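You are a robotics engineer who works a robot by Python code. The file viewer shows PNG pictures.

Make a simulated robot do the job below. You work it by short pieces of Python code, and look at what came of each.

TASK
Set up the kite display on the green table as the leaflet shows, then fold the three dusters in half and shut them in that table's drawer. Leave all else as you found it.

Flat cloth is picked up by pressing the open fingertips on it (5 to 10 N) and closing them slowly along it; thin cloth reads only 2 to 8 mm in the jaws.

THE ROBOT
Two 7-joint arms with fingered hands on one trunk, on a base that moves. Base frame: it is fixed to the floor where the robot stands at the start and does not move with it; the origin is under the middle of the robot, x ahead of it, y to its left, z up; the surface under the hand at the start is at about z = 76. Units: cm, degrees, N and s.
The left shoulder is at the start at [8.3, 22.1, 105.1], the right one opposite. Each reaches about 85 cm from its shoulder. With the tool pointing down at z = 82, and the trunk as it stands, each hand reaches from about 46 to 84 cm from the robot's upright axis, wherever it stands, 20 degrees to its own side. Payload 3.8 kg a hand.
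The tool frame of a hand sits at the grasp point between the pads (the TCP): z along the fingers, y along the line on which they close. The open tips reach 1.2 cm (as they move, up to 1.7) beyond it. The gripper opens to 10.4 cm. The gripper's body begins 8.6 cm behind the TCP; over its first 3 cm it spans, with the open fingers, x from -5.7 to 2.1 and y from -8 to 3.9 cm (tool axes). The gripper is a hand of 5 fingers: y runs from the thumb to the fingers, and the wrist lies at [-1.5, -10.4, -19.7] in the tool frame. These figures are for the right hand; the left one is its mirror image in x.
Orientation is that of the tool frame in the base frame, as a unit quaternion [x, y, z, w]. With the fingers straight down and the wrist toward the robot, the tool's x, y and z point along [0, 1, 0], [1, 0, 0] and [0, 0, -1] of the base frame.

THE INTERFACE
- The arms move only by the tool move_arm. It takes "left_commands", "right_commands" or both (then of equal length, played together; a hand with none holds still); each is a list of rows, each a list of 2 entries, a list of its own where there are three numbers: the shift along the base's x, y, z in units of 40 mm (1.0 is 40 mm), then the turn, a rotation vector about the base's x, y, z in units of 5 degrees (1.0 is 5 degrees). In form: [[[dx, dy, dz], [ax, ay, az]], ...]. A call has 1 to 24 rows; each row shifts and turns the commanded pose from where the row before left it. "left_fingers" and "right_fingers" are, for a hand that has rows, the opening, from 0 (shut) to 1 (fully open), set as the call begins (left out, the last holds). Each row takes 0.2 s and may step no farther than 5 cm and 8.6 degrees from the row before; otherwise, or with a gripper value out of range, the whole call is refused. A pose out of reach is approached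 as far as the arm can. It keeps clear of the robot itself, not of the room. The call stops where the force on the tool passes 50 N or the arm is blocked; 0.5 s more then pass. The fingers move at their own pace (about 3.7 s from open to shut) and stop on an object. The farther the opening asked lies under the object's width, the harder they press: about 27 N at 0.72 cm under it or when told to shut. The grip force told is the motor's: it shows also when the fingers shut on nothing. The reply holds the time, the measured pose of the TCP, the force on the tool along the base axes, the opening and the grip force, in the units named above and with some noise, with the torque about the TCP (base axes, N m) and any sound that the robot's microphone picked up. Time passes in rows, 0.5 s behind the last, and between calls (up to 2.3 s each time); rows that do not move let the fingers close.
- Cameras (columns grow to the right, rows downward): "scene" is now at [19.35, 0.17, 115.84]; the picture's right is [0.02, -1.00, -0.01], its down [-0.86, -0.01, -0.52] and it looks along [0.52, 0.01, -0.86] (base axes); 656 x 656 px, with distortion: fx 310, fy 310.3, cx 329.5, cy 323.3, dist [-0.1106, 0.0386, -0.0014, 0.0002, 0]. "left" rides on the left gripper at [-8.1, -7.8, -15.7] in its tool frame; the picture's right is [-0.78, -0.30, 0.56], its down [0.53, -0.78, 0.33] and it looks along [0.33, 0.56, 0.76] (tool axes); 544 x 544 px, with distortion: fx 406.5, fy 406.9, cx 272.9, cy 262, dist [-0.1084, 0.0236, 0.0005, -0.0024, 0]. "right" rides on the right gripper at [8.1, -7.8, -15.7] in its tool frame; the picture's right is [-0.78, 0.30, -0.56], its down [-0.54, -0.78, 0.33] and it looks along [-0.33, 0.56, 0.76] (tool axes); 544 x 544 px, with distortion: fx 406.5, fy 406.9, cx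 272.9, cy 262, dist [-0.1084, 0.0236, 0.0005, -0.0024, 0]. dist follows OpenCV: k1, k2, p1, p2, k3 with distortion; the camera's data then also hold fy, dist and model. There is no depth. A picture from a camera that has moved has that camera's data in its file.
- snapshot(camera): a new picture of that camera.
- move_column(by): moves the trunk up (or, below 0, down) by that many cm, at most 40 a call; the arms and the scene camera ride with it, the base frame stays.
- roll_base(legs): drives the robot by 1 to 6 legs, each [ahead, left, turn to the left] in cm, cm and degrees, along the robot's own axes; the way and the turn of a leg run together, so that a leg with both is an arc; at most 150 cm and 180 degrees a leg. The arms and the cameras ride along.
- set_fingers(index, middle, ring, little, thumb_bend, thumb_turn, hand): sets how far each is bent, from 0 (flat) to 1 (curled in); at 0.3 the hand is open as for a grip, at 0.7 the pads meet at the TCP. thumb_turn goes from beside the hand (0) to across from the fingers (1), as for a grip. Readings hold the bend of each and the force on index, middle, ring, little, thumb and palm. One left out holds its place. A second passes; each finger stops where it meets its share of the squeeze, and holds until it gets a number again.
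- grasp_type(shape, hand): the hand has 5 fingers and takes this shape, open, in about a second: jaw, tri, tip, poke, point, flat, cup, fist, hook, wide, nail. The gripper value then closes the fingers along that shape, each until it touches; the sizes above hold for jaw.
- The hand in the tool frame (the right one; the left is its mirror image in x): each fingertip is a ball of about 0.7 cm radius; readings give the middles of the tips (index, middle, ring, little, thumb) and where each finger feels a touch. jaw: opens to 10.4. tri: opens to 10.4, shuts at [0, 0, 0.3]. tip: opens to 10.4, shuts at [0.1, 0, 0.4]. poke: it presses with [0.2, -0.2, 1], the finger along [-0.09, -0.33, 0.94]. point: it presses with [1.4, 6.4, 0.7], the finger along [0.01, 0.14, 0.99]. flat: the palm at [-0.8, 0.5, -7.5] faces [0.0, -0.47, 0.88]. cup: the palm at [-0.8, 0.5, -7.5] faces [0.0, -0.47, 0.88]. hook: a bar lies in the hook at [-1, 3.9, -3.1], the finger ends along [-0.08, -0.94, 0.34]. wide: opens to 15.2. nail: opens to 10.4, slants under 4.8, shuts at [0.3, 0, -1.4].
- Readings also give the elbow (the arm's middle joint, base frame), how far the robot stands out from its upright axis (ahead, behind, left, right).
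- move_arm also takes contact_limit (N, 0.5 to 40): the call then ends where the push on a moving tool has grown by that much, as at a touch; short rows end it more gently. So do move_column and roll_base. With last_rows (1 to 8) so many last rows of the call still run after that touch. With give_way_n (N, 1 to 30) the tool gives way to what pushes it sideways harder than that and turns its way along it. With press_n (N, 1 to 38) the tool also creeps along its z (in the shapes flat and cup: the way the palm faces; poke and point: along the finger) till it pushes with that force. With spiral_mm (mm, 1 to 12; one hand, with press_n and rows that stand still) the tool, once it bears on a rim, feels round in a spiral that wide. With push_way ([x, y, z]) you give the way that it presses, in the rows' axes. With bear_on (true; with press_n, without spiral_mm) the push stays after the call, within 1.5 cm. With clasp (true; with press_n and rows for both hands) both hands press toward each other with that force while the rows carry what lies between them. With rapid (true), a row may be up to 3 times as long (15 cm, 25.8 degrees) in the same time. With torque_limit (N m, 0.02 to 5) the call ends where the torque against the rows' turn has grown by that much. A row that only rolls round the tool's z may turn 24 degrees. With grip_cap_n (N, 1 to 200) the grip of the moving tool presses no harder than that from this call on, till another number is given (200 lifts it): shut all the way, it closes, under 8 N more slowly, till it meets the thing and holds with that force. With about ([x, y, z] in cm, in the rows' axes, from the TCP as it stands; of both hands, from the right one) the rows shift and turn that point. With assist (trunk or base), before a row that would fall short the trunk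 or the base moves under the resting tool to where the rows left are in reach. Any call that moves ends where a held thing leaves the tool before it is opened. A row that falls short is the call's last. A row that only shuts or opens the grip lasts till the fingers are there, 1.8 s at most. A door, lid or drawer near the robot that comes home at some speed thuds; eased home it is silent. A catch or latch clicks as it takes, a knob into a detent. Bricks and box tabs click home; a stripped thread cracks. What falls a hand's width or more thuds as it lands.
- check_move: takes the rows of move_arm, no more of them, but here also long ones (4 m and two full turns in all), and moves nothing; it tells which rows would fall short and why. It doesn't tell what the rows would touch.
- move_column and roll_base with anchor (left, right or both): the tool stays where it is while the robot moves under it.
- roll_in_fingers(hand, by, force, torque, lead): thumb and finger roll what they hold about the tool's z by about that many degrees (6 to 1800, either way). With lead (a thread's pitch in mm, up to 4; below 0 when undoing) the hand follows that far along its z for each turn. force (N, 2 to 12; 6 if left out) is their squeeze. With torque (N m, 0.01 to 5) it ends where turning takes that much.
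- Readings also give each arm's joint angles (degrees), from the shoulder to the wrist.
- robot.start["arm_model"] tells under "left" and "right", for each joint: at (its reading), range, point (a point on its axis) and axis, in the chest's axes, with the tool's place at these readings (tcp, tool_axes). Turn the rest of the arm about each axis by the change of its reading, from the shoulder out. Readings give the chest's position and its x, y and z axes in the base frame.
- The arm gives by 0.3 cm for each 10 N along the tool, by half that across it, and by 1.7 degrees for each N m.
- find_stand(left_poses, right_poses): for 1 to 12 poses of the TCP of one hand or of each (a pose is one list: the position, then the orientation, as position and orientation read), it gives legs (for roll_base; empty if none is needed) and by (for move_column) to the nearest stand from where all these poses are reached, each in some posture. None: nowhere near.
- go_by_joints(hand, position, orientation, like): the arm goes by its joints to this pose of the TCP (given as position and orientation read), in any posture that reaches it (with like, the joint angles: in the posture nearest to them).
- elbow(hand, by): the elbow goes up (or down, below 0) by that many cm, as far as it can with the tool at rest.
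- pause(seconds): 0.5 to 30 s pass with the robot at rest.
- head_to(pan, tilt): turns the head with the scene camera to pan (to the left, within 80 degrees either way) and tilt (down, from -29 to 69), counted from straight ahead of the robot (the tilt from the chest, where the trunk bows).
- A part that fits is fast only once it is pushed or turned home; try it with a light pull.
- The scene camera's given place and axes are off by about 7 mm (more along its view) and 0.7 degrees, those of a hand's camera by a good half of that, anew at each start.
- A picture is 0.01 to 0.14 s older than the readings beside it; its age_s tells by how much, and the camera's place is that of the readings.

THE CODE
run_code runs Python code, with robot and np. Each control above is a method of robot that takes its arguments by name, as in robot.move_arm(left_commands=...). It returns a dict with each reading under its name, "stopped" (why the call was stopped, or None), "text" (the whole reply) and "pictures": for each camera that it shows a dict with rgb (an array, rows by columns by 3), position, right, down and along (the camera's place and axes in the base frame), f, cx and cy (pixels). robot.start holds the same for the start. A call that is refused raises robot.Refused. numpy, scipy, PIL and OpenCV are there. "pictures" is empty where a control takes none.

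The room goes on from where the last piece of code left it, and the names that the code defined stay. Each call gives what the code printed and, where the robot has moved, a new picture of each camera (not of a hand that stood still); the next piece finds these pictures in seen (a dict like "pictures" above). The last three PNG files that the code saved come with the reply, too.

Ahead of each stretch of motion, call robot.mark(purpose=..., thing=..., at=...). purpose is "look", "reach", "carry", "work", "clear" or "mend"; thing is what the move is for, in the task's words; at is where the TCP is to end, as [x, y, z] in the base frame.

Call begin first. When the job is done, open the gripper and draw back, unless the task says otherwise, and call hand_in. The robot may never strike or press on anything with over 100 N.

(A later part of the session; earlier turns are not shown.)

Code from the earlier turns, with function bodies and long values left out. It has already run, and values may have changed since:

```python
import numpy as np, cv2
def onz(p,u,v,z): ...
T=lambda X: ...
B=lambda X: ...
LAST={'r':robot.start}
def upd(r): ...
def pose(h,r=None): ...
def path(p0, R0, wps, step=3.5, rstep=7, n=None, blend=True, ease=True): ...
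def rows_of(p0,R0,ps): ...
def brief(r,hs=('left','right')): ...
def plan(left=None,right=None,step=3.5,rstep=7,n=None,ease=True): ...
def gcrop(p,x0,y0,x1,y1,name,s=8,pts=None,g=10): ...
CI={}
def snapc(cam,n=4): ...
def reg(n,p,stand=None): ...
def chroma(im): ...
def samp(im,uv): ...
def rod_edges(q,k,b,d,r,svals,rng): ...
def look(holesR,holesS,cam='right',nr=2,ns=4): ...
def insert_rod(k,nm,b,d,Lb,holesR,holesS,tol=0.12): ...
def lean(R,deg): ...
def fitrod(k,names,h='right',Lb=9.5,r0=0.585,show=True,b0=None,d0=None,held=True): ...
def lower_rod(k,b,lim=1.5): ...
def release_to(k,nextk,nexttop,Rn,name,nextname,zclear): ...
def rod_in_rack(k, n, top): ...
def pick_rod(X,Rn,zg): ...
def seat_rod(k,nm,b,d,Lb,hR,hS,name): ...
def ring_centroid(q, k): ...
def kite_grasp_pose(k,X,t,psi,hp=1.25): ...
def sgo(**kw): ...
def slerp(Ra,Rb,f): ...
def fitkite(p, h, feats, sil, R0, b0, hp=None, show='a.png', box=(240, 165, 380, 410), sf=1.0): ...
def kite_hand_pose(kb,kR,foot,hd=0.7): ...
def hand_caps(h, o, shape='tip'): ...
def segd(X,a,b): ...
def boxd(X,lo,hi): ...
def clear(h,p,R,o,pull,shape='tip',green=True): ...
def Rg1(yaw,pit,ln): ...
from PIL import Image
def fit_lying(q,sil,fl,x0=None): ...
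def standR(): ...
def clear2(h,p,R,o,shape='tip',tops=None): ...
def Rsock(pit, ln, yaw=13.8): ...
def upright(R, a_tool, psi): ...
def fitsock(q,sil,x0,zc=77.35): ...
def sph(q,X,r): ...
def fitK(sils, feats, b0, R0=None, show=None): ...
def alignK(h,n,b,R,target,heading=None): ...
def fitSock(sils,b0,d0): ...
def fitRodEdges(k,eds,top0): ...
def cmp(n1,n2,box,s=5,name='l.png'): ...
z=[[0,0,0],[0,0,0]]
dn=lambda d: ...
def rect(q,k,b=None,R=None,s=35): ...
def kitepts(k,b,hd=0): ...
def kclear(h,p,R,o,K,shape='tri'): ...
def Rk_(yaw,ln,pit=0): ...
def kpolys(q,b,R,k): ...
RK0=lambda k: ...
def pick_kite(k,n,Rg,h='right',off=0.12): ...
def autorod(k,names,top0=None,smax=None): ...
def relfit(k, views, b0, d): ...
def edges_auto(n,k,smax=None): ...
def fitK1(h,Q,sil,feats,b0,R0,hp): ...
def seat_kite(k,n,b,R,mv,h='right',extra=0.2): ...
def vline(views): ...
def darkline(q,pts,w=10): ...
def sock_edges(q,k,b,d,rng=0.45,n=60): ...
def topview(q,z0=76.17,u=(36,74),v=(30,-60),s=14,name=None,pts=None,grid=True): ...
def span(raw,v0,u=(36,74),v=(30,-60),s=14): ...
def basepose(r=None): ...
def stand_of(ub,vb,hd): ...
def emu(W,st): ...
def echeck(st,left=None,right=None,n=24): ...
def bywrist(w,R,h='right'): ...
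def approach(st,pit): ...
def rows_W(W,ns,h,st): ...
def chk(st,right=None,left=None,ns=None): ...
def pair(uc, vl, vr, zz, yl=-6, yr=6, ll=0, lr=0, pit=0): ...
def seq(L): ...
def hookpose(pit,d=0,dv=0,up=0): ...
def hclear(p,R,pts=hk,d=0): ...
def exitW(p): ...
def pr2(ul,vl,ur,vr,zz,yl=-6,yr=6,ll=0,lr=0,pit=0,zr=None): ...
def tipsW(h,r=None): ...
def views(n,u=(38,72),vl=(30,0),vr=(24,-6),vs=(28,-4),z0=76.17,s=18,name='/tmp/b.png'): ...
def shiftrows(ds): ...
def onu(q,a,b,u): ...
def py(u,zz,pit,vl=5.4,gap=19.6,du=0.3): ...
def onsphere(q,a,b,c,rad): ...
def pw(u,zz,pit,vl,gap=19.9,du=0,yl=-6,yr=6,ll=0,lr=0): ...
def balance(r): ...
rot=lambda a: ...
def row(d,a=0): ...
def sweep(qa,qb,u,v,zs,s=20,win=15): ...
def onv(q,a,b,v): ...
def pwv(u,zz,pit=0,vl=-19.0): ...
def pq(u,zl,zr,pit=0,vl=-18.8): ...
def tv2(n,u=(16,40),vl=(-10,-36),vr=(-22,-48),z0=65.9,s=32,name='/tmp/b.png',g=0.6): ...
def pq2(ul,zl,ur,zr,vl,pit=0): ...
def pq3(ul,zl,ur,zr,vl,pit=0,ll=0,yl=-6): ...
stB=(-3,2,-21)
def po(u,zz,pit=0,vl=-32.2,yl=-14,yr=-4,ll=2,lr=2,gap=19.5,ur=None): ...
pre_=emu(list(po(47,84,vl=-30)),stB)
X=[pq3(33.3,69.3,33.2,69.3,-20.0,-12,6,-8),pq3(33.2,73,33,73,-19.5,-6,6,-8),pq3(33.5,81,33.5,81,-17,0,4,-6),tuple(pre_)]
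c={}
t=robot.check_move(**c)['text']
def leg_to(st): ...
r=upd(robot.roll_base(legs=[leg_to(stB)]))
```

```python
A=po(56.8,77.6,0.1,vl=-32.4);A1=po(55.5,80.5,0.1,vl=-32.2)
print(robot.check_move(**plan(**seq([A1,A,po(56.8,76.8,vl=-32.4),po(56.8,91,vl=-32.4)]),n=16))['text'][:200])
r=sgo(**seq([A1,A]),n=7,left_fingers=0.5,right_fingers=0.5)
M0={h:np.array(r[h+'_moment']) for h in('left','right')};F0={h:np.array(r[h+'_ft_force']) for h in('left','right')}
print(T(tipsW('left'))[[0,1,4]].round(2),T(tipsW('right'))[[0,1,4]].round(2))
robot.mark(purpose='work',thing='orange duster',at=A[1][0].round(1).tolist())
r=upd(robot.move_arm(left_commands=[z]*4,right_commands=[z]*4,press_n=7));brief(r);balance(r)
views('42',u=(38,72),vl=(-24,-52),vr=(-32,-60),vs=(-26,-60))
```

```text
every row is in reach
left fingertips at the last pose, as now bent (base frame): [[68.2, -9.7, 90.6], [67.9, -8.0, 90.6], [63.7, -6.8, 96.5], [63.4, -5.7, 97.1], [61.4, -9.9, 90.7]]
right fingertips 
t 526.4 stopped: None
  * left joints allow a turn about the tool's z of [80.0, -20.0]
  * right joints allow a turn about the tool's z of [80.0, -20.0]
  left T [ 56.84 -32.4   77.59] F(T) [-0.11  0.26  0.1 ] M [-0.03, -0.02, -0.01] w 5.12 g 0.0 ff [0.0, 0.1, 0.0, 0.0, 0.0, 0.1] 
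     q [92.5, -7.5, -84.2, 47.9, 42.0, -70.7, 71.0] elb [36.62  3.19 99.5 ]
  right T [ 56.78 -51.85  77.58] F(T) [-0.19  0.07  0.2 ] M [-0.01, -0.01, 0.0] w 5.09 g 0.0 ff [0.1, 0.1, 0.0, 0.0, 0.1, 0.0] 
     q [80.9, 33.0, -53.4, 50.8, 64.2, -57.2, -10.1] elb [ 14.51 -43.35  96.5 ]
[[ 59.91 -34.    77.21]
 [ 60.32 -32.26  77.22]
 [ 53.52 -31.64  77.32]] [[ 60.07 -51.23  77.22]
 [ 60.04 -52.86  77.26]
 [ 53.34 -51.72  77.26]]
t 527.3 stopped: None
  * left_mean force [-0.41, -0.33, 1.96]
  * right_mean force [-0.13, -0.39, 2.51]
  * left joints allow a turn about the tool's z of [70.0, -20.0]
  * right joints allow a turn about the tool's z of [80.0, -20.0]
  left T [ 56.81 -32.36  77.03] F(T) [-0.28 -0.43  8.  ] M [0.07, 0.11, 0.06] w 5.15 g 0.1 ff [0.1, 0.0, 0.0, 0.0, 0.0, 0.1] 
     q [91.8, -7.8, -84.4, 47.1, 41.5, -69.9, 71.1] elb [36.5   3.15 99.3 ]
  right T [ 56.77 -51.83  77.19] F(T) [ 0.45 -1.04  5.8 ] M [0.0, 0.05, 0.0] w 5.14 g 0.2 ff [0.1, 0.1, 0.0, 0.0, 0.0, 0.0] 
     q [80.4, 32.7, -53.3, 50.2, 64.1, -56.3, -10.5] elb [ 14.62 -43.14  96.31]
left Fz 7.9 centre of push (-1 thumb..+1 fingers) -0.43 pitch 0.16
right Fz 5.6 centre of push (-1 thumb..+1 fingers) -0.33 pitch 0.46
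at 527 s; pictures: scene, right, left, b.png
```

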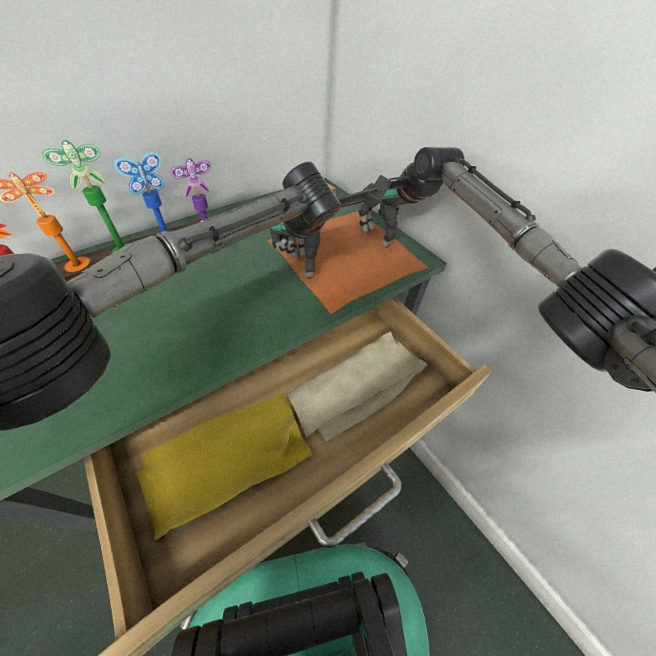

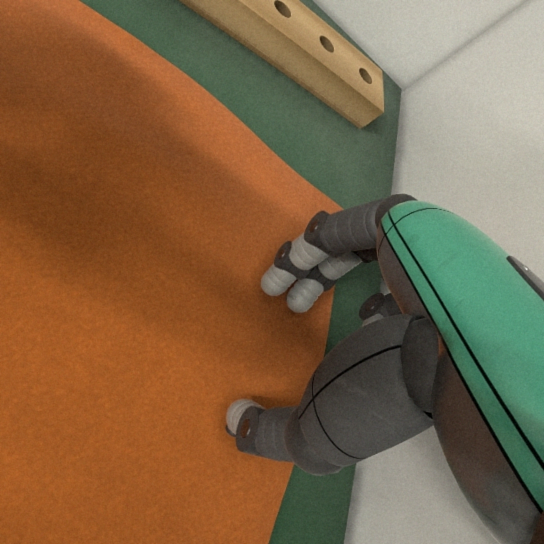

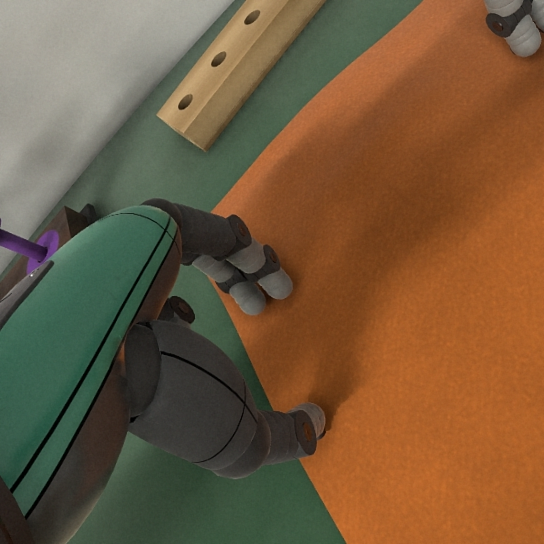

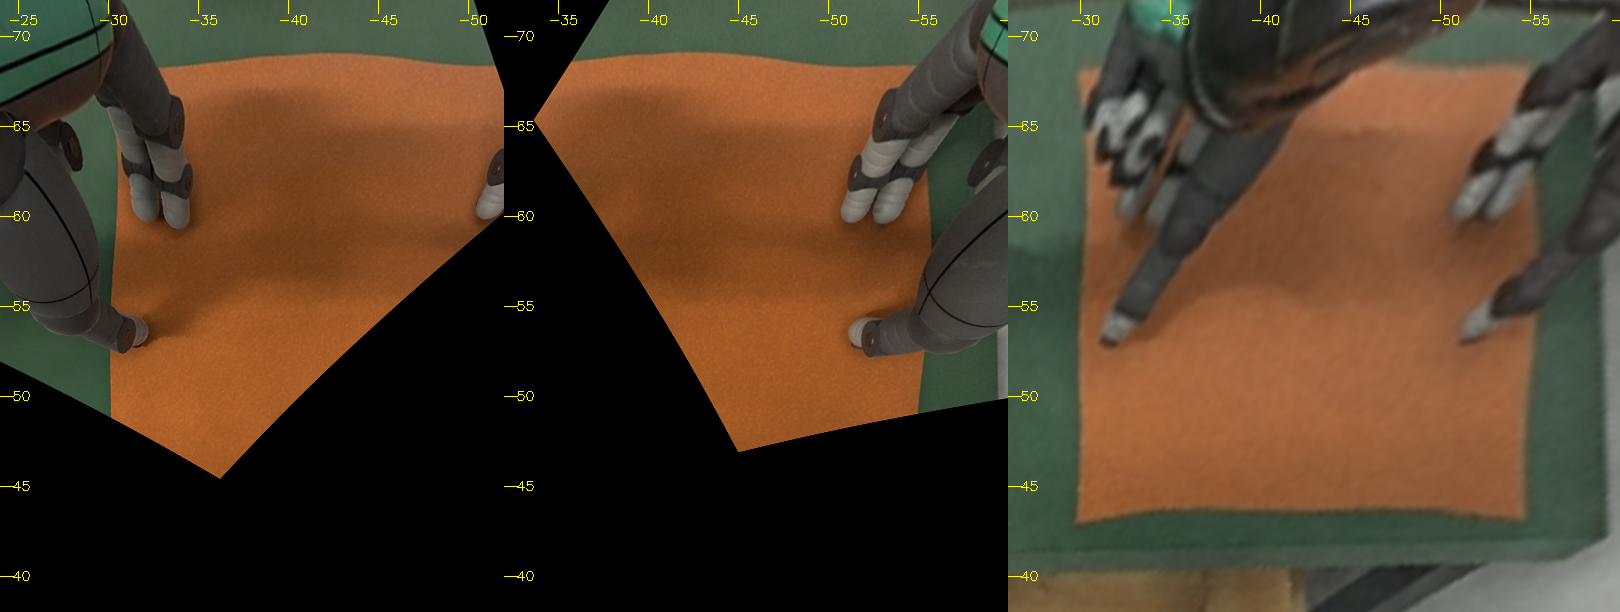

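```python
robot.mark(purpose="work",thing="orange duster",at=B([56.8,-32.4,77.0]).tolist())
rows=[rot(0.2)]+[z]*5
r=upd(robot.move_arm(left_commands=rows,right_commands=rows,press_n=7,left_fingers=0,right_fingers=0,grip_cap_n=10))
brief(r);balance(r)
views('o1',u=(38,72),vl=(-22,-48),vr=(-36,-60),vs=(-26,-60),s=16)
```

```text
t 529.0 stopped: None
  * left_mean force [-1.74, -0.35, 6.77]
  * right_mean force [0.25, -0.79, 6.92]
  * left joints allow a turn about the tool's z of [70.0, -20.0]
  * right joints allow a turn about the tool's z of [80.0, -20.0]
  left T [ 56.72 -32.3   77.05] F(T) [-0.13  0.48  5.9 ] M [-0.06, -0.02, 0.04] w 3.15 g 0.0 ff [0.0, 0.1, 0.0, 0.0, 0.0, 0.0] 
     q [91.8, -7.8, -84.2, 47.2, 41.7, -70.1, 71.0] elb [36.5   3.15 99.2 ]
  right T [ 56.82 -51.81  77.22] F(T) [-0.4  -1.02  7.4 ] M [0.02, 0.05, -0.02] w 3.38 g 0.1 ff [0.1, 0.0, 0.1, 0.0, 0.0, 0.0] 
     q [80.5, 32.6, -53.2, 50.2, 64.0, -56.4, -10.5] elb [ 14.62 -43.14  96.31]
left Fz 5.8 centre of push (-1 thumb..+1 fingers) -0.02 pitch 0.0
right Fz 7.2 centre of push (-1 thumb..+1 fingers) -0.27 pitch 0.46
at 529 s; pictures: scene, right, left, b.png
```

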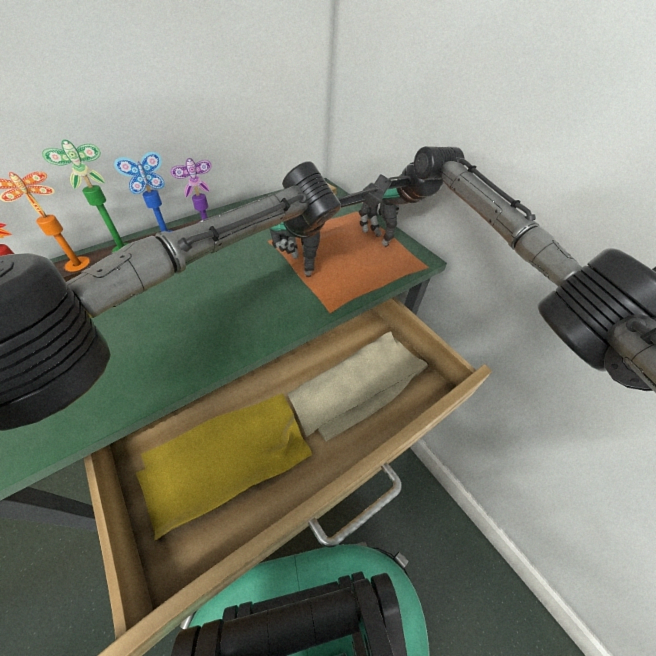

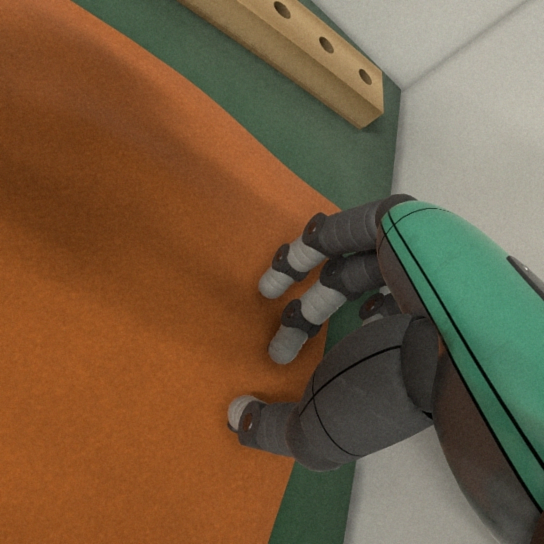

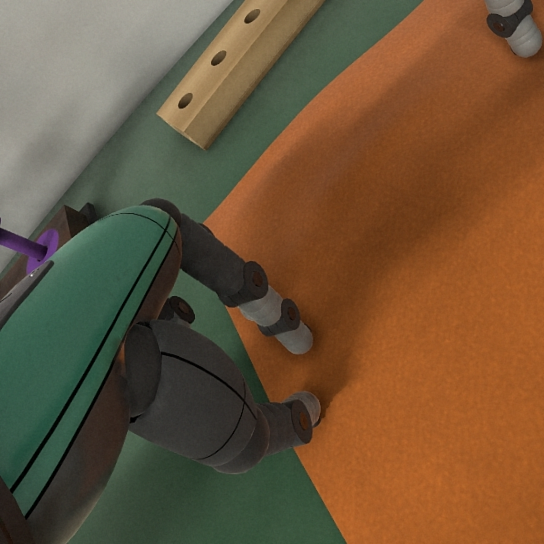

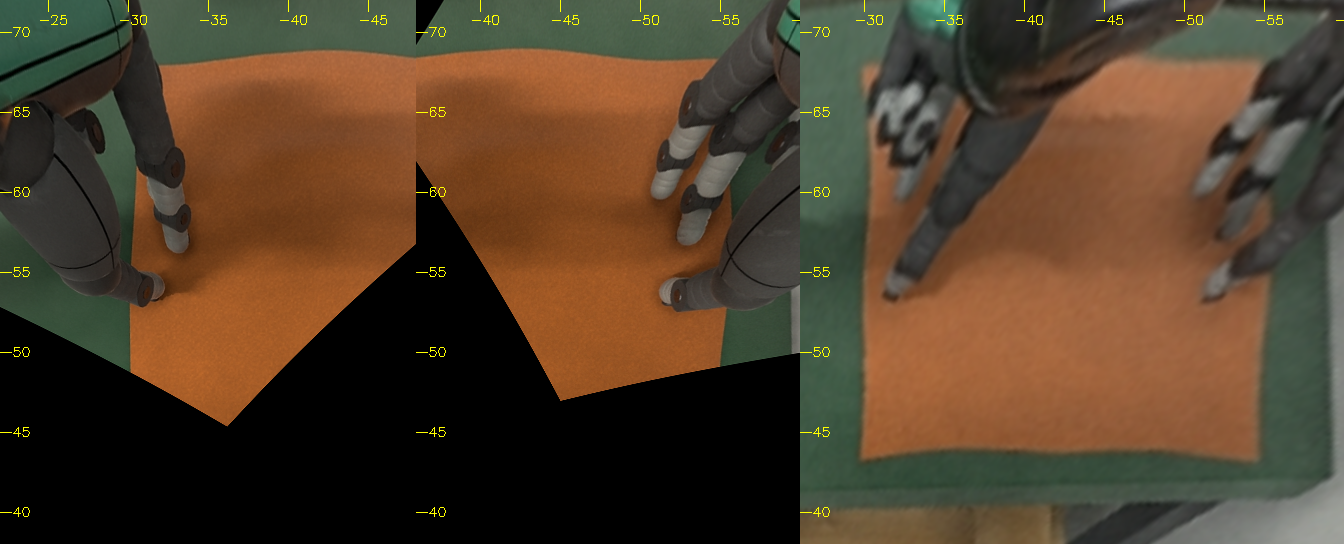

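```python
r=LAST['r']
for h in('left','right'): print(h,np.round(T(tipsW(h)),2).tolist(), r[h+'_fingertips'])
r=upd(robot.move_arm(left_commands=[z]*6,right_commands=[z]*6,press_n=7,left_fingers=0,right_fingers=0,grip_cap_n=10))
brief(r);balance(r)
for h in('left','right'): print(h,np.round(T(tipsW(h)),2).tolist())
views('o2',u=(38,72),vl=(-22,-48),vr=(-36,-60),vs=(-26,-60),s=16)
```

```text
left [[57.43, -33.38, 76.61], [59.73, -32.08, 76.58], [56.66, -29.46, 82.55], [56.77, -28.48, 83.14], [53.8, -31.62, 76.78]] [[-0.88, 0.93, 0.47], [0.9, 2.89, 0.44], [2.56, -0.68, -5.6], [3.52, -0.79, -6.22], [0.03, -3.0, 0.27]]
right [[60.02, -51.06, 76.87], [57.83, -52.75, 76.91], [55.94, -54.07, 82.83], [55.79, -55.24, 83.48], [53.57, -51.75, 76.9]] [[0.91, 3.16, 0.34], [-0.88, 1.05, 0.35], [-2.52, -0.72, -5.52], [-3.72, -0.81, -6.13], [-0.08, -3.25, 0.3]]
t 530.5 stopped: stopped in row 3 (right hand): the held thing left the tool; the commanded pose is now the measured one
  * left_mean force [0.1, 0.16, 3.83]
  * right_mean force [2.81, 0.91, 6.02]
  * left joints allow a turn about the tool's z of [70.0, -20.0]
  * right joints allow a turn about the tool's z of [80.0, -20.0]
  * stopped in row 3 (right hand) the held thing left the tool; the commanded pose is now the measured one
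  left T [ 56.82 -32.43  76.91] F(T) [-0.39 -0.71  1.3 ] M [0.0, -0.03, 0.01] w 1.04 g 10.1 ff [0.0, 0.0, 0.0, 0.0, 0.1, 0.1] 
     q [91.8, -7.9, -84.3, 47.1, 41.5, -70.0, 71.1] elb [36.46  3.07 99.2 ]
  right T [ 57.   -51.84  77.21] F(T) [-0.48  0.41  2.1 ] M [0.02, 0.0, -0.01] w 1.28 g 0.1 ff [0.1, 0.0, 0.1, 0.0, 0.1, 0.0] 
     q [80.3, 32.7, -53.0, 50.5, 64.1, -56.0, -10.4] elb [ 14.57 -43.23  96.2 ]
left Fz 1.2 centre of push (-1 thumb..+1 fingers) 1.07 pitch 0.09
right Fz 1.9 centre of push (-1 thumb..+1 fingers) 0.11 pitch 0.8
left [[56.14, -33.09, 76.78], [58.56, -31.89, 76.65], [56.85, -29.62, 83.24], [57.17, -28.52, 83.59], [55.58, -32.19, 76.74]]
right [[59.83, -51.16, 76.83], [56.67, -52.74, 76.84], [56.09, -54.11, 82.81], [55.86, -55.16, 83.54], [55.64, -51.73, 76.92]]
at 531 s; pictures: scene, right, left, b.png
```

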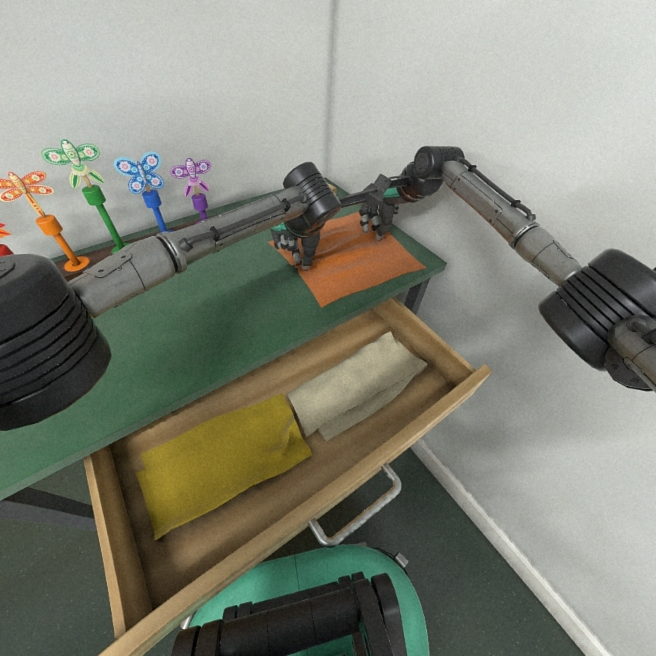

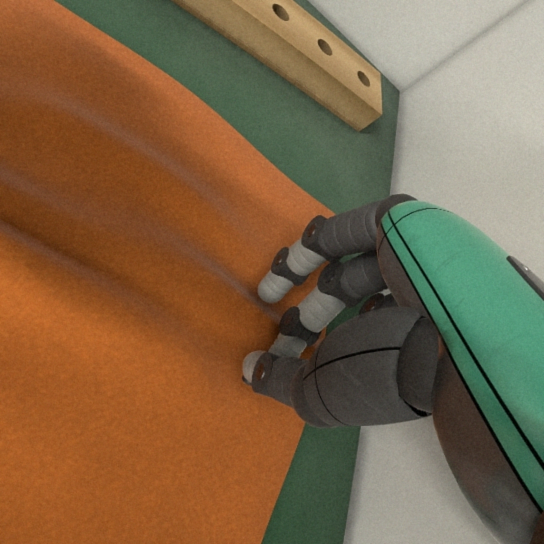

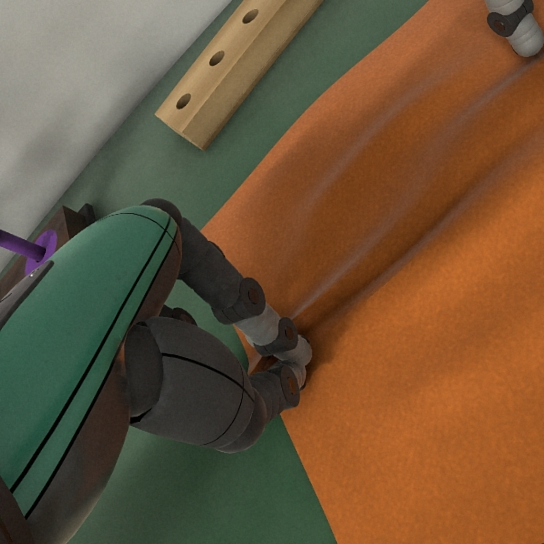

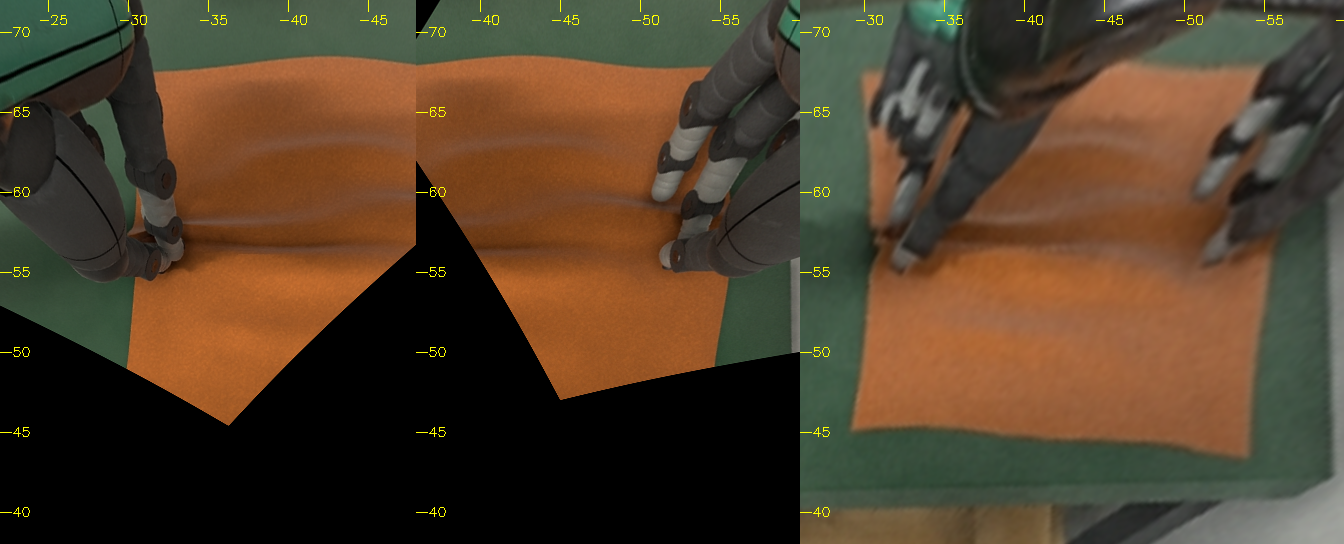

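```python
print(LAST['r']['text'])
a=gcrop(CI['lo2'],200,270,380,450,None,s=4);b=gcrop(CI['ro2'],190,240,370,420,None,s=4)
im=np.hstack([a,b]).astype(float)/255
Image.fromarray((np.clip(im**0.7,0,1)*255).astype(np.uint8)).save('/tmp/a.png')
c=gcrop(CI['so2'],260,200,440,320,'/tmp/c.png',s=7)
```

```text
time: 530.5
left_position: [64.75, -9.35, 76.91]
left_orientation: [0.651, 0.759, -0.011, 0.014]
left_ft_force: [-0.1, -0.8, 1.3]
left_mean force: [0.1, 0.16, 3.83]
left_moment: [0.0, -0.03, 0.01]
left_gripper_width: 1.04
left_grasp_force: 10.1
left_shape: tri
left_bend: [0.72, 0.65, 1.0, 1.0, 0.64, 1.0]
left_finger forces: [0.0, 0.0, 0.0, 0.0, 0.1, 0.1]
left_fingertips: [[-0.79, -0.52, 0.16], [0.92, 1.58, 0.23], [2.52, -0.58, -6.42], [3.65, -0.51, -6.81], [-0.03, -1.26, 0.17]]
left_joint angles: [91.8, -7.9, -84.3, 47.1, 41.5, -70.0, 71.1]
left_elbow: [32.8, 16.22, 99.2]
right_position: [72.03, -27.34, 77.21]
right_orientation: [0.582, 0.813, -0.005, 0.019]
right_ft_force: [-0.6, 0.2, 2.1]
right_mean force: [2.81, 0.91, 6.02]
right_moment: [0.02, 0.0, -0.01]
right_gripper_width: 1.28
right_grasp_force: 0.1
right_shape: tri
right_bend: [0.54, 0.72, 0.95, 0.96, 0.65, 1.0]
right_finger forces: [0.1, 0.0, 0.1, 0.0, 0.1, 0.0]
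right_fingertips: [[0.82, 2.79, 0.39], [-0.9, -0.29, 0.4], [-2.52, -0.72, -5.52], [-3.6, -0.89, -6.22], [0.05, -1.37, 0.27]]
right_joint angles: [80.3, 32.7, -53.0, 50.5, 64.1, -56.0, -10.4]
right_elbow: [29.4, -34.88, 96.2]
left joints allow a turn about the tool's z of: [70.0, -20.0]
right joints allow a turn about the tool's z of: [80.0, -20.0]
trunk travel left (down, up): [-14.2, 31.4]
robot x, y, heading: [-3.18, 1.01, 0.2]
stands out: [80.0, 36.0, 36.0, 43.0]
chest position: [1.11, 0.95, 106.31]
chest axes: [[0.9671, 0.0033, -0.2545], [-0.0034, 1.0, 0.0], [0.2545, 0.0009, 0.9671]]
head pan, tilt: [-14.0, 36.0]
stopped in row 3 (right hand): the held thing left the tool; the commanded pose is now the measured one
at 531 s; pictures: a.png, c.png
```

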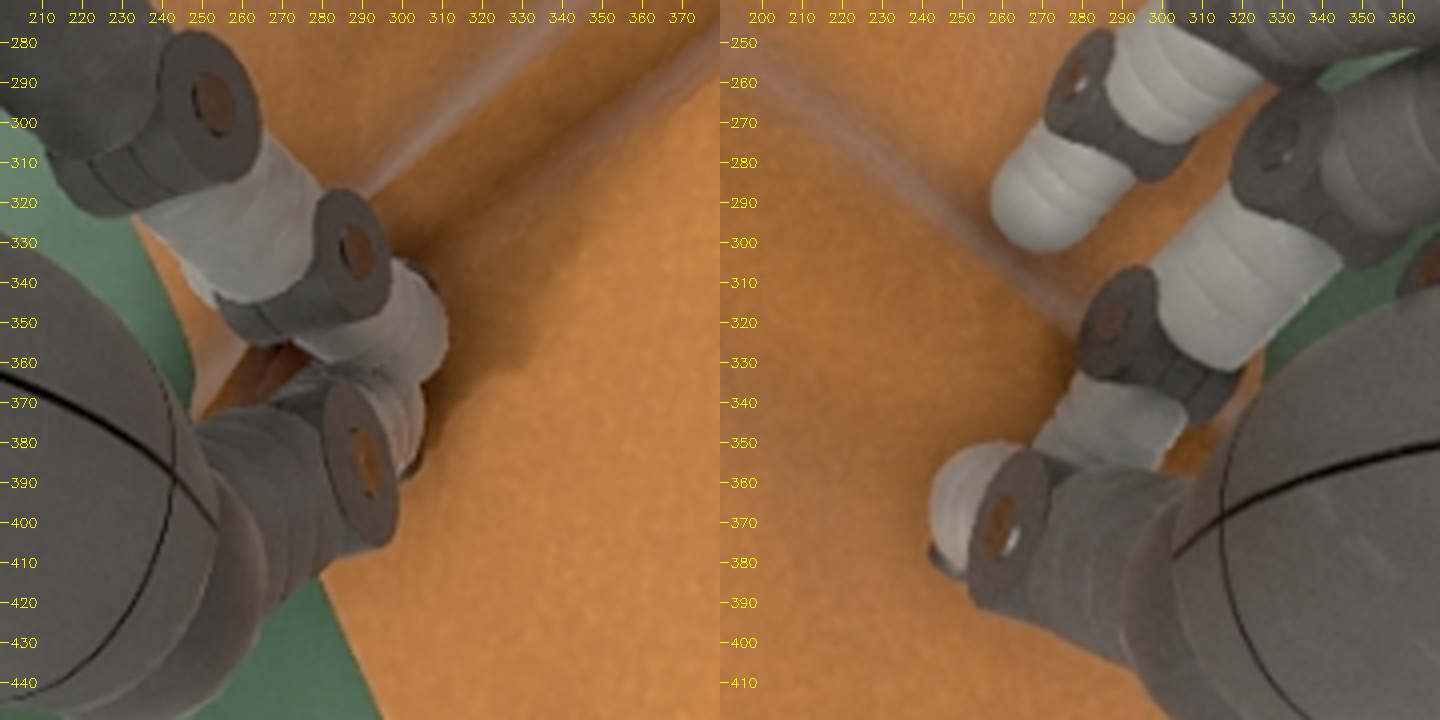

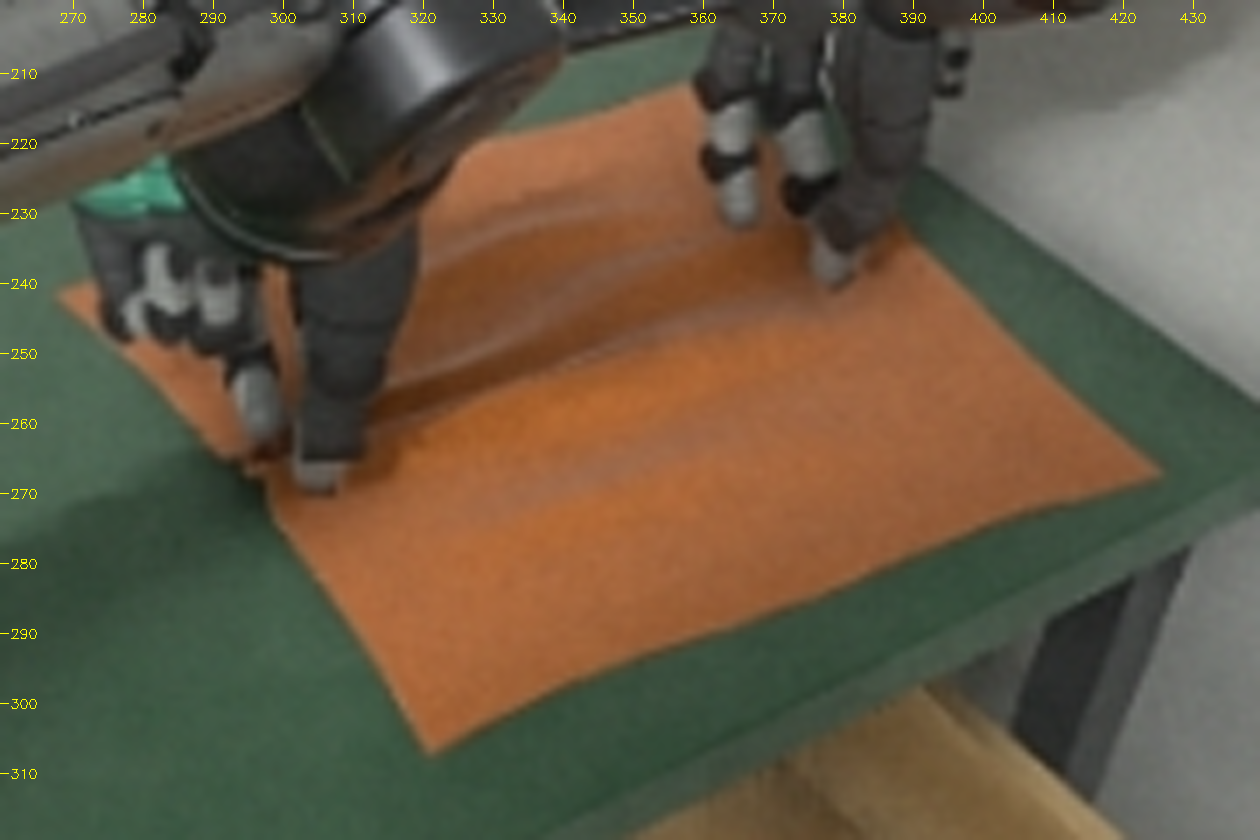

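```python
import linecache
robot.mark(purpose="mend",thing="orange duster",at=B([56.8,-51.8,78.3]).round(1).tolist())
A=po(56.8,78.3,0.2,vl=-32.4)
c=plan(**seq([A]),n=3,ease=False)
for k in c: c[k]+= [z]*3
r=upd(robot.move_arm(**c,left_fingers=0.5,right_fingers=0.5,grip_cap_n=22));brief(r)
M0={h:np.array(r[h+'_moment']) for h in('left','right')};F0={h:np.array(r[h+'_ft_force']) for h in('left','right')}
for h in('left','right'): print(h,np.round(T(tipsW(h)),2)[[0,1,4]].tolist())
views('o3',u=(38,72),vl=(-22,-48),vr=(-36,-60),vs=(-26,-60),s=16)
a=gcrop(CI['lo3'],180,230,440,490,None,s=3,g=20);b=gcrop(CI['ro3'],120,220,380,480,None,s=3,g=20)
Image.fromarray(np.hstack([a,b])).save('/tmp/a.png')
c=gcrop(CI['so3'],260,200,440,320,'/tmp/c.png',s=7)
```

```text
t 532.5 stopped: None
  * left_mean force [-0.65, 0.1, 0.3]
  * right_mean force [-0.16, -0.07, 0.0]
  * left joints allow a turn about the tool's z of [80.0, -20.0]
  * right joints allow a turn about the tool's z of [80.0, -20.0]
  left T [ 56.86 -32.43  78.21] F(T) [-0.78  0.2   0.3 ] M [0.01, -0.09, 0.01] w 5.22 g 0.1 ff [0.0, 0.0, 0.1, 0.0, 0.0, 0.1] 
     q [92.7, -7.4, -83.4, 48.3, 41.8, -71.4, 70.6] elb [36.75  3.27 99.71]
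  right T [ 56.89 -51.91  78.17] F(T) [-0.19  0.07  0.  ] M [0.0, -0.01, -0.01] w 5.21 g 0.0 ff [0.0, 0.1, 0.1, 0.0, 0.0, 0.1] 
     q [81.3, 32.9, -52.8, 50.7, 64.3, -57.8, -10.4] elb [ 14.66 -43.27  96.7 ]
left [[59.87, -34.06, 77.83], [60.25, -32.33, 77.83], [53.51, -31.72, 77.95]]
right [[60.22, -51.3, 77.78], [60.17, -52.98, 77.86], [53.49, -51.74, 77.81]]
at 532 s; pictures: scene, right, left, b.png, a.png, c.png
```

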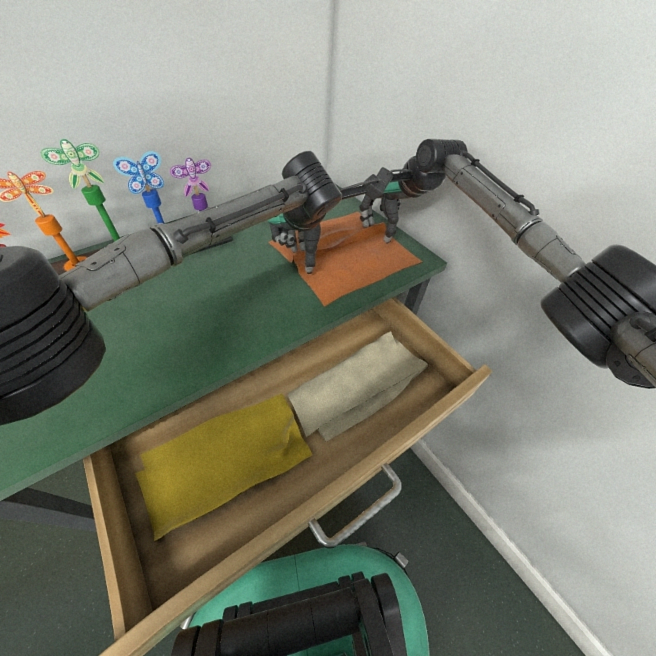

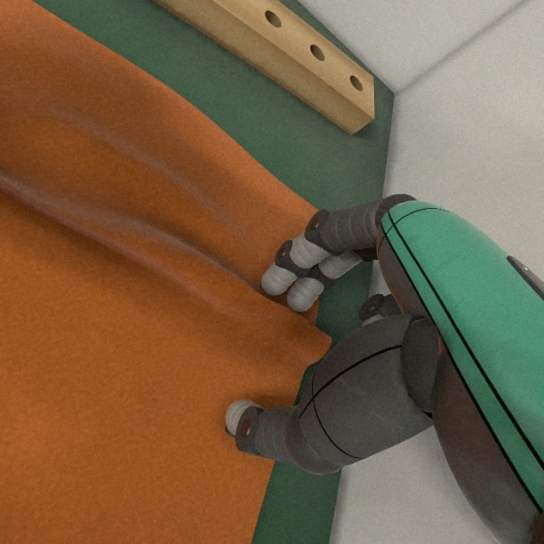

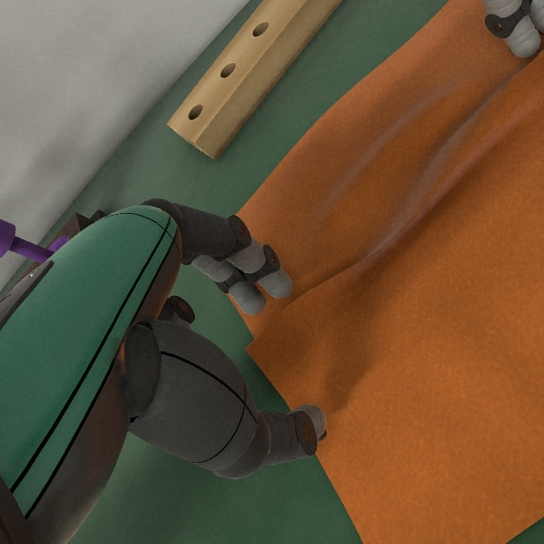

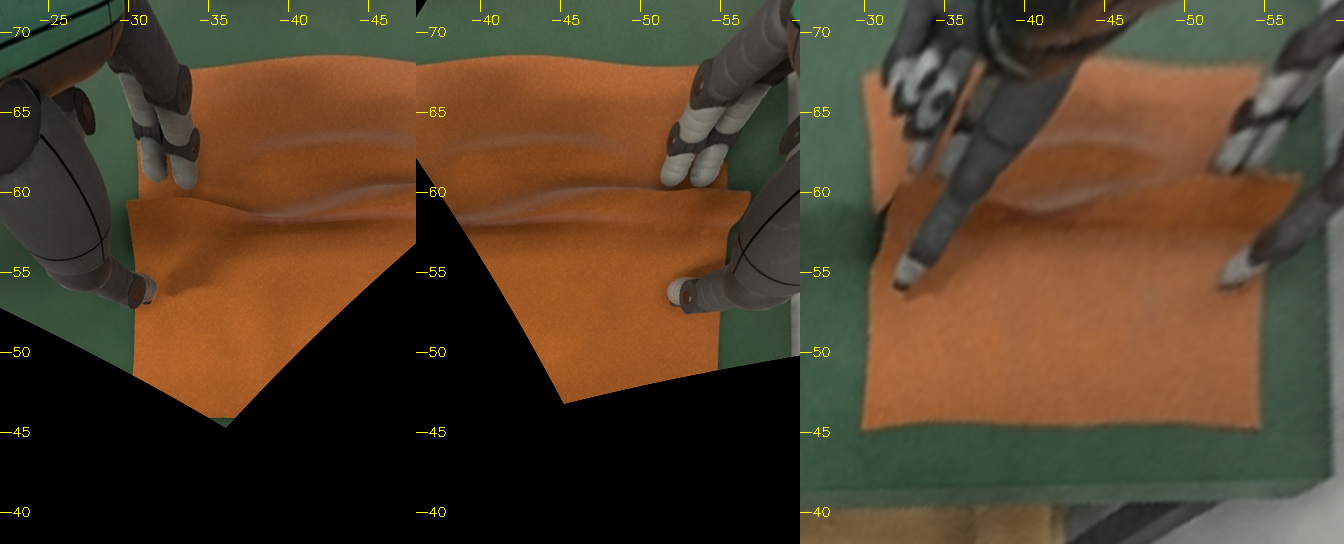

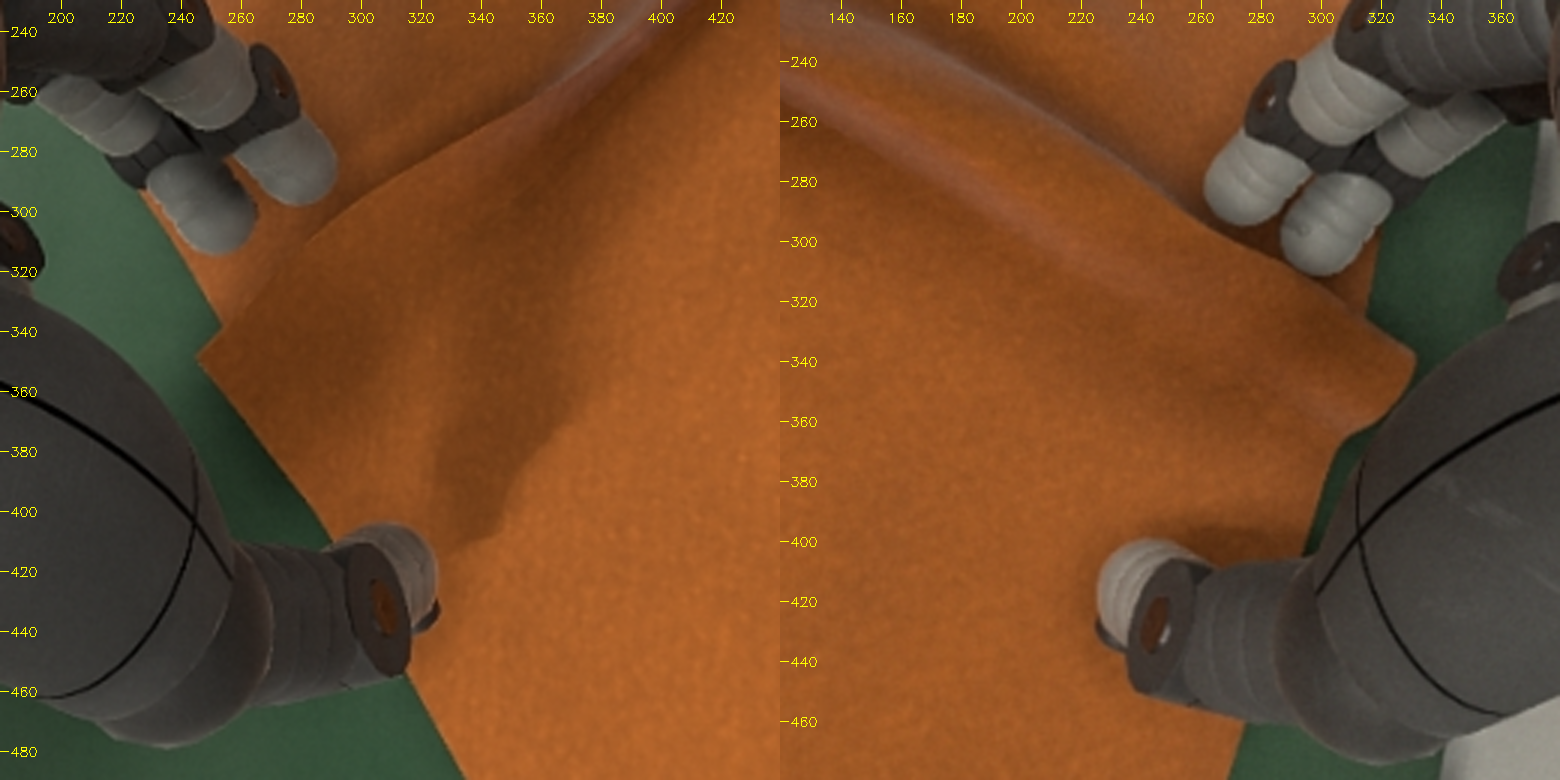

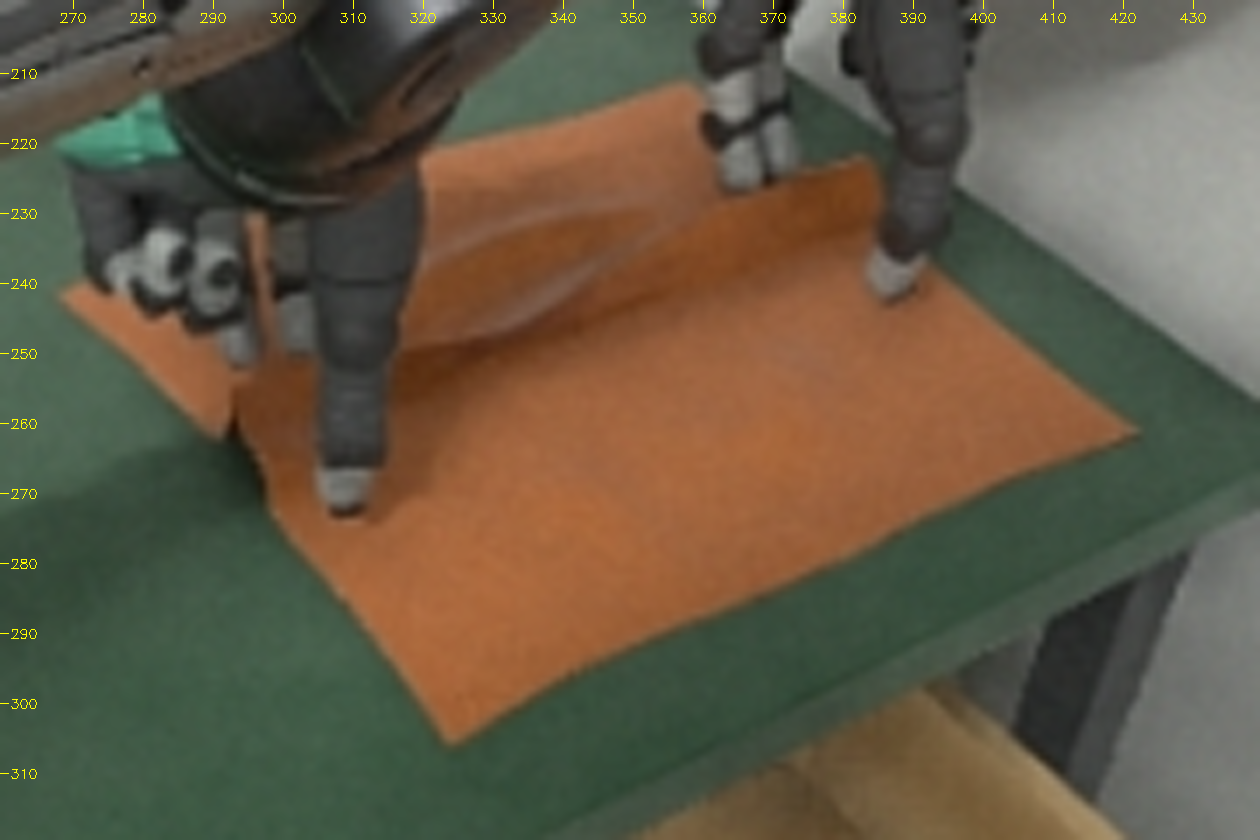

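```python
S,Lc,Rc_=CI['so3'],CI['lo3'],CI['ro3']
for nm,(q,a,b,c_,d) in dict(L=(Lc,246,349,293,254.5),R=(Rc_,331,340,383,222.5)).items():
    for zz in(77.0,77.5,78.0,78.5): print(nm,zz,T(onz(q,a,b,zz)).round(1),T(onz(S,c_,d,zz)).round(1))
for nm,px in dict(nl=(324,306),nr=(422,261),fl=(268,241.5),fr=(358,211.5),footL=(291.5,262.5),foot2=(298,272)).items(): print(nm,T(onz(S,*px,76.17)).round(1))
for p_ in[(280,310),(300,294),(330,277),(355,262)]: print('crestL',T(onz(Lc,*p_,77.9)).round(1))
for p_ in[(300,315),(280,305),(260,293),(230,272)]: print('crestR',T(onz(Rc_,*p_,77.9)).round(1))
```

```text
L 77.0 [ 58.9 -30.3  77. ] [ 59.7 -31.8  77. ]
L 77.5 [ 58.6 -30.5  77.5] [ 59.1 -31.5  77.5]
L 78.0 [ 58.3 -30.7  78. ] [ 58.6 -31.2  78. ]
L 78.5 [ 58.  -31.   78.5] [ 58.  -30.9  78.5]
R 77.0 [ 59.4 -56.2  77. ] [ 59.8 -56.   77. ]
R 77.5 [ 59.1 -55.8  77.5] [ 59.2 -55.4  77.5]
R 78.0 [ 58.8 -55.4  78. ] [ 58.7 -54.8  78. ]
R 78.5 [ 58.6 -54.9  78.5] [ 58.1 -54.2  78.5]
nl [ 45.1 -29.8  76.2]
nr [ 45.3 -54.8  76.2]
fl [ 67.4 -29.9  76.2]
fr [ 67.7 -54.8  76.2]
footL [ 58.6 -30.8  76.2]
foot2 [ 55.4 -30.5  76.2]
crestL [ 58.7 -33.3  77.9]
crestL [ 58.6 -34.6  77.9]
crestL [ 58.1 -36.3  77.9]
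crestL [ 57.8 -37.6  77.9]
crestR [ 59.2 -53.1  77.9]
crestR [ 59.1 -51.8  77.9]
crestR [ 59.1 -50.6  77.9]
crestR [ 59.2 -48.7  77.9]
at 532 s; pictures: none, as the robot has not moved
```

```python
A=po(57.9,77.45,0.2,vl=-32.6,ur=58.5)
robot.mark(purpose="reach",thing="orange duster",at=A[1][0].round(1).tolist())
A0=po(57.7,78.1,0.2,vl=-32.55,ur=58.1)
r=sgo(**seq([A0,A]),n=4,ease=False,left_fingers=0.44,right_fingers=0.44)
if r is not None:
    robot.mark(purpose="work",thing="orange duster",at=A[1][0].round(1).tolist())
    r=upd(robot.move_arm(left_commands=[z]*2,right_commands=[z]*2,press_n=5));brief(r);balance(r)
    for h in('left','right'): print(h,np.round(T(tipsW(h)),2)[[0,1,4]].tolist())
    views('o4',u=(38,72),vl=(-22,-48),vr=(-36,-60),vs=(-26,-60),s=16)
    a=gcrop(CI['lo4'],180,230,440,490,None,s=3,g=20);b=gcrop(CI['ro4'],120,220,380,480,None,s=3,g=20)
    Image.fromarray(np.hstack([a,b])).save('/tmp/a.png')
```

```text
t 533.6 stopped: None
  * left joints allow a turn about the tool's z of [70.0, -20.0]
  * right joints allow a turn about the tool's z of [70.0, -10.0]
  left T [ 57.91 -32.52  77.46] F(T) [-0.56  0.22  0.6 ] M [0.0, -0.04, 0.01] w 4.55 g 0.0 ff [0.0, 0.1, 0.1, 0.0, 0.0, 0.1] 
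     q [92.2, -8.6, -83.3, 44.5, 41.6, -68.7, 68.8] elb [36.35  2.78 99.49]
  right T [ 58.45 -52.03  77.45] F(T) [-0.28  0.11 -0.1 ] M [0.0, -0.03, -0.01] w 4.56 g 0.1 ff [0.0, 0.0, 0.0, 0.1, 0.1, 0.0] 
     q [83.7, 27.8, -53.0, 41.6, 63.9, -56.2, -13.6] elb [ 16.8  -41.66  97.31]
t 534.5 stopped: None
  * left_mean force [-0.48, 0.05, 0.34]
  * right_mean force [-0.24, -0.18, 1.56]
  * left joints allow a turn about the tool's z of [70.0, -10.0]
  * right joints allow a turn about the tool's z of [70.0, -10.0]
  left T [ 57.89 -32.6   77.08] F(T) [-0.36  0.46  0.7 ] M [0.02, -0.05, 0.0] w 4.55 g 0.2 ff [0.0, 0.0, 0.0, 0.0, 0.1, 0.0] 
     q [91.9, -9.2, -83.4, 43.4, 41.4, -68.1, 68.7] elb [36.04  2.56 99.28]
  right T [ 58.47 -52.11  77.18] F(T) [-0.63  0.03  2.9 ] M [0.02, -0.08, 0.0] w 4.56 g 0.1 ff [0.1, 0.1, 0.0, 0.1, 0.1, 0.0] 
     q [83.5, 27.5, -52.8, 40.9, 64.0, -55.6, -14.2] elb [ 16.88 -41.46  97.2 ]
left Fz 0.4 centre of push (-1 thumb..+1 fingers) -3.54 pitch 0.5
right Fz 2.9 centre of push (-1 thumb..+1 fingers) 0.9 pitch 0.15
left [[60.68, -33.98, 76.76], [61.0, -32.41, 76.69], [54.9, -31.82, 76.76]]
right [[61.47, -51.5, 76.79], [61.41, -53.29, 76.79], [55.26, -51.94, 76.87]]
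at 534 s; pictures: scene, right, left, b.png, a.png
```

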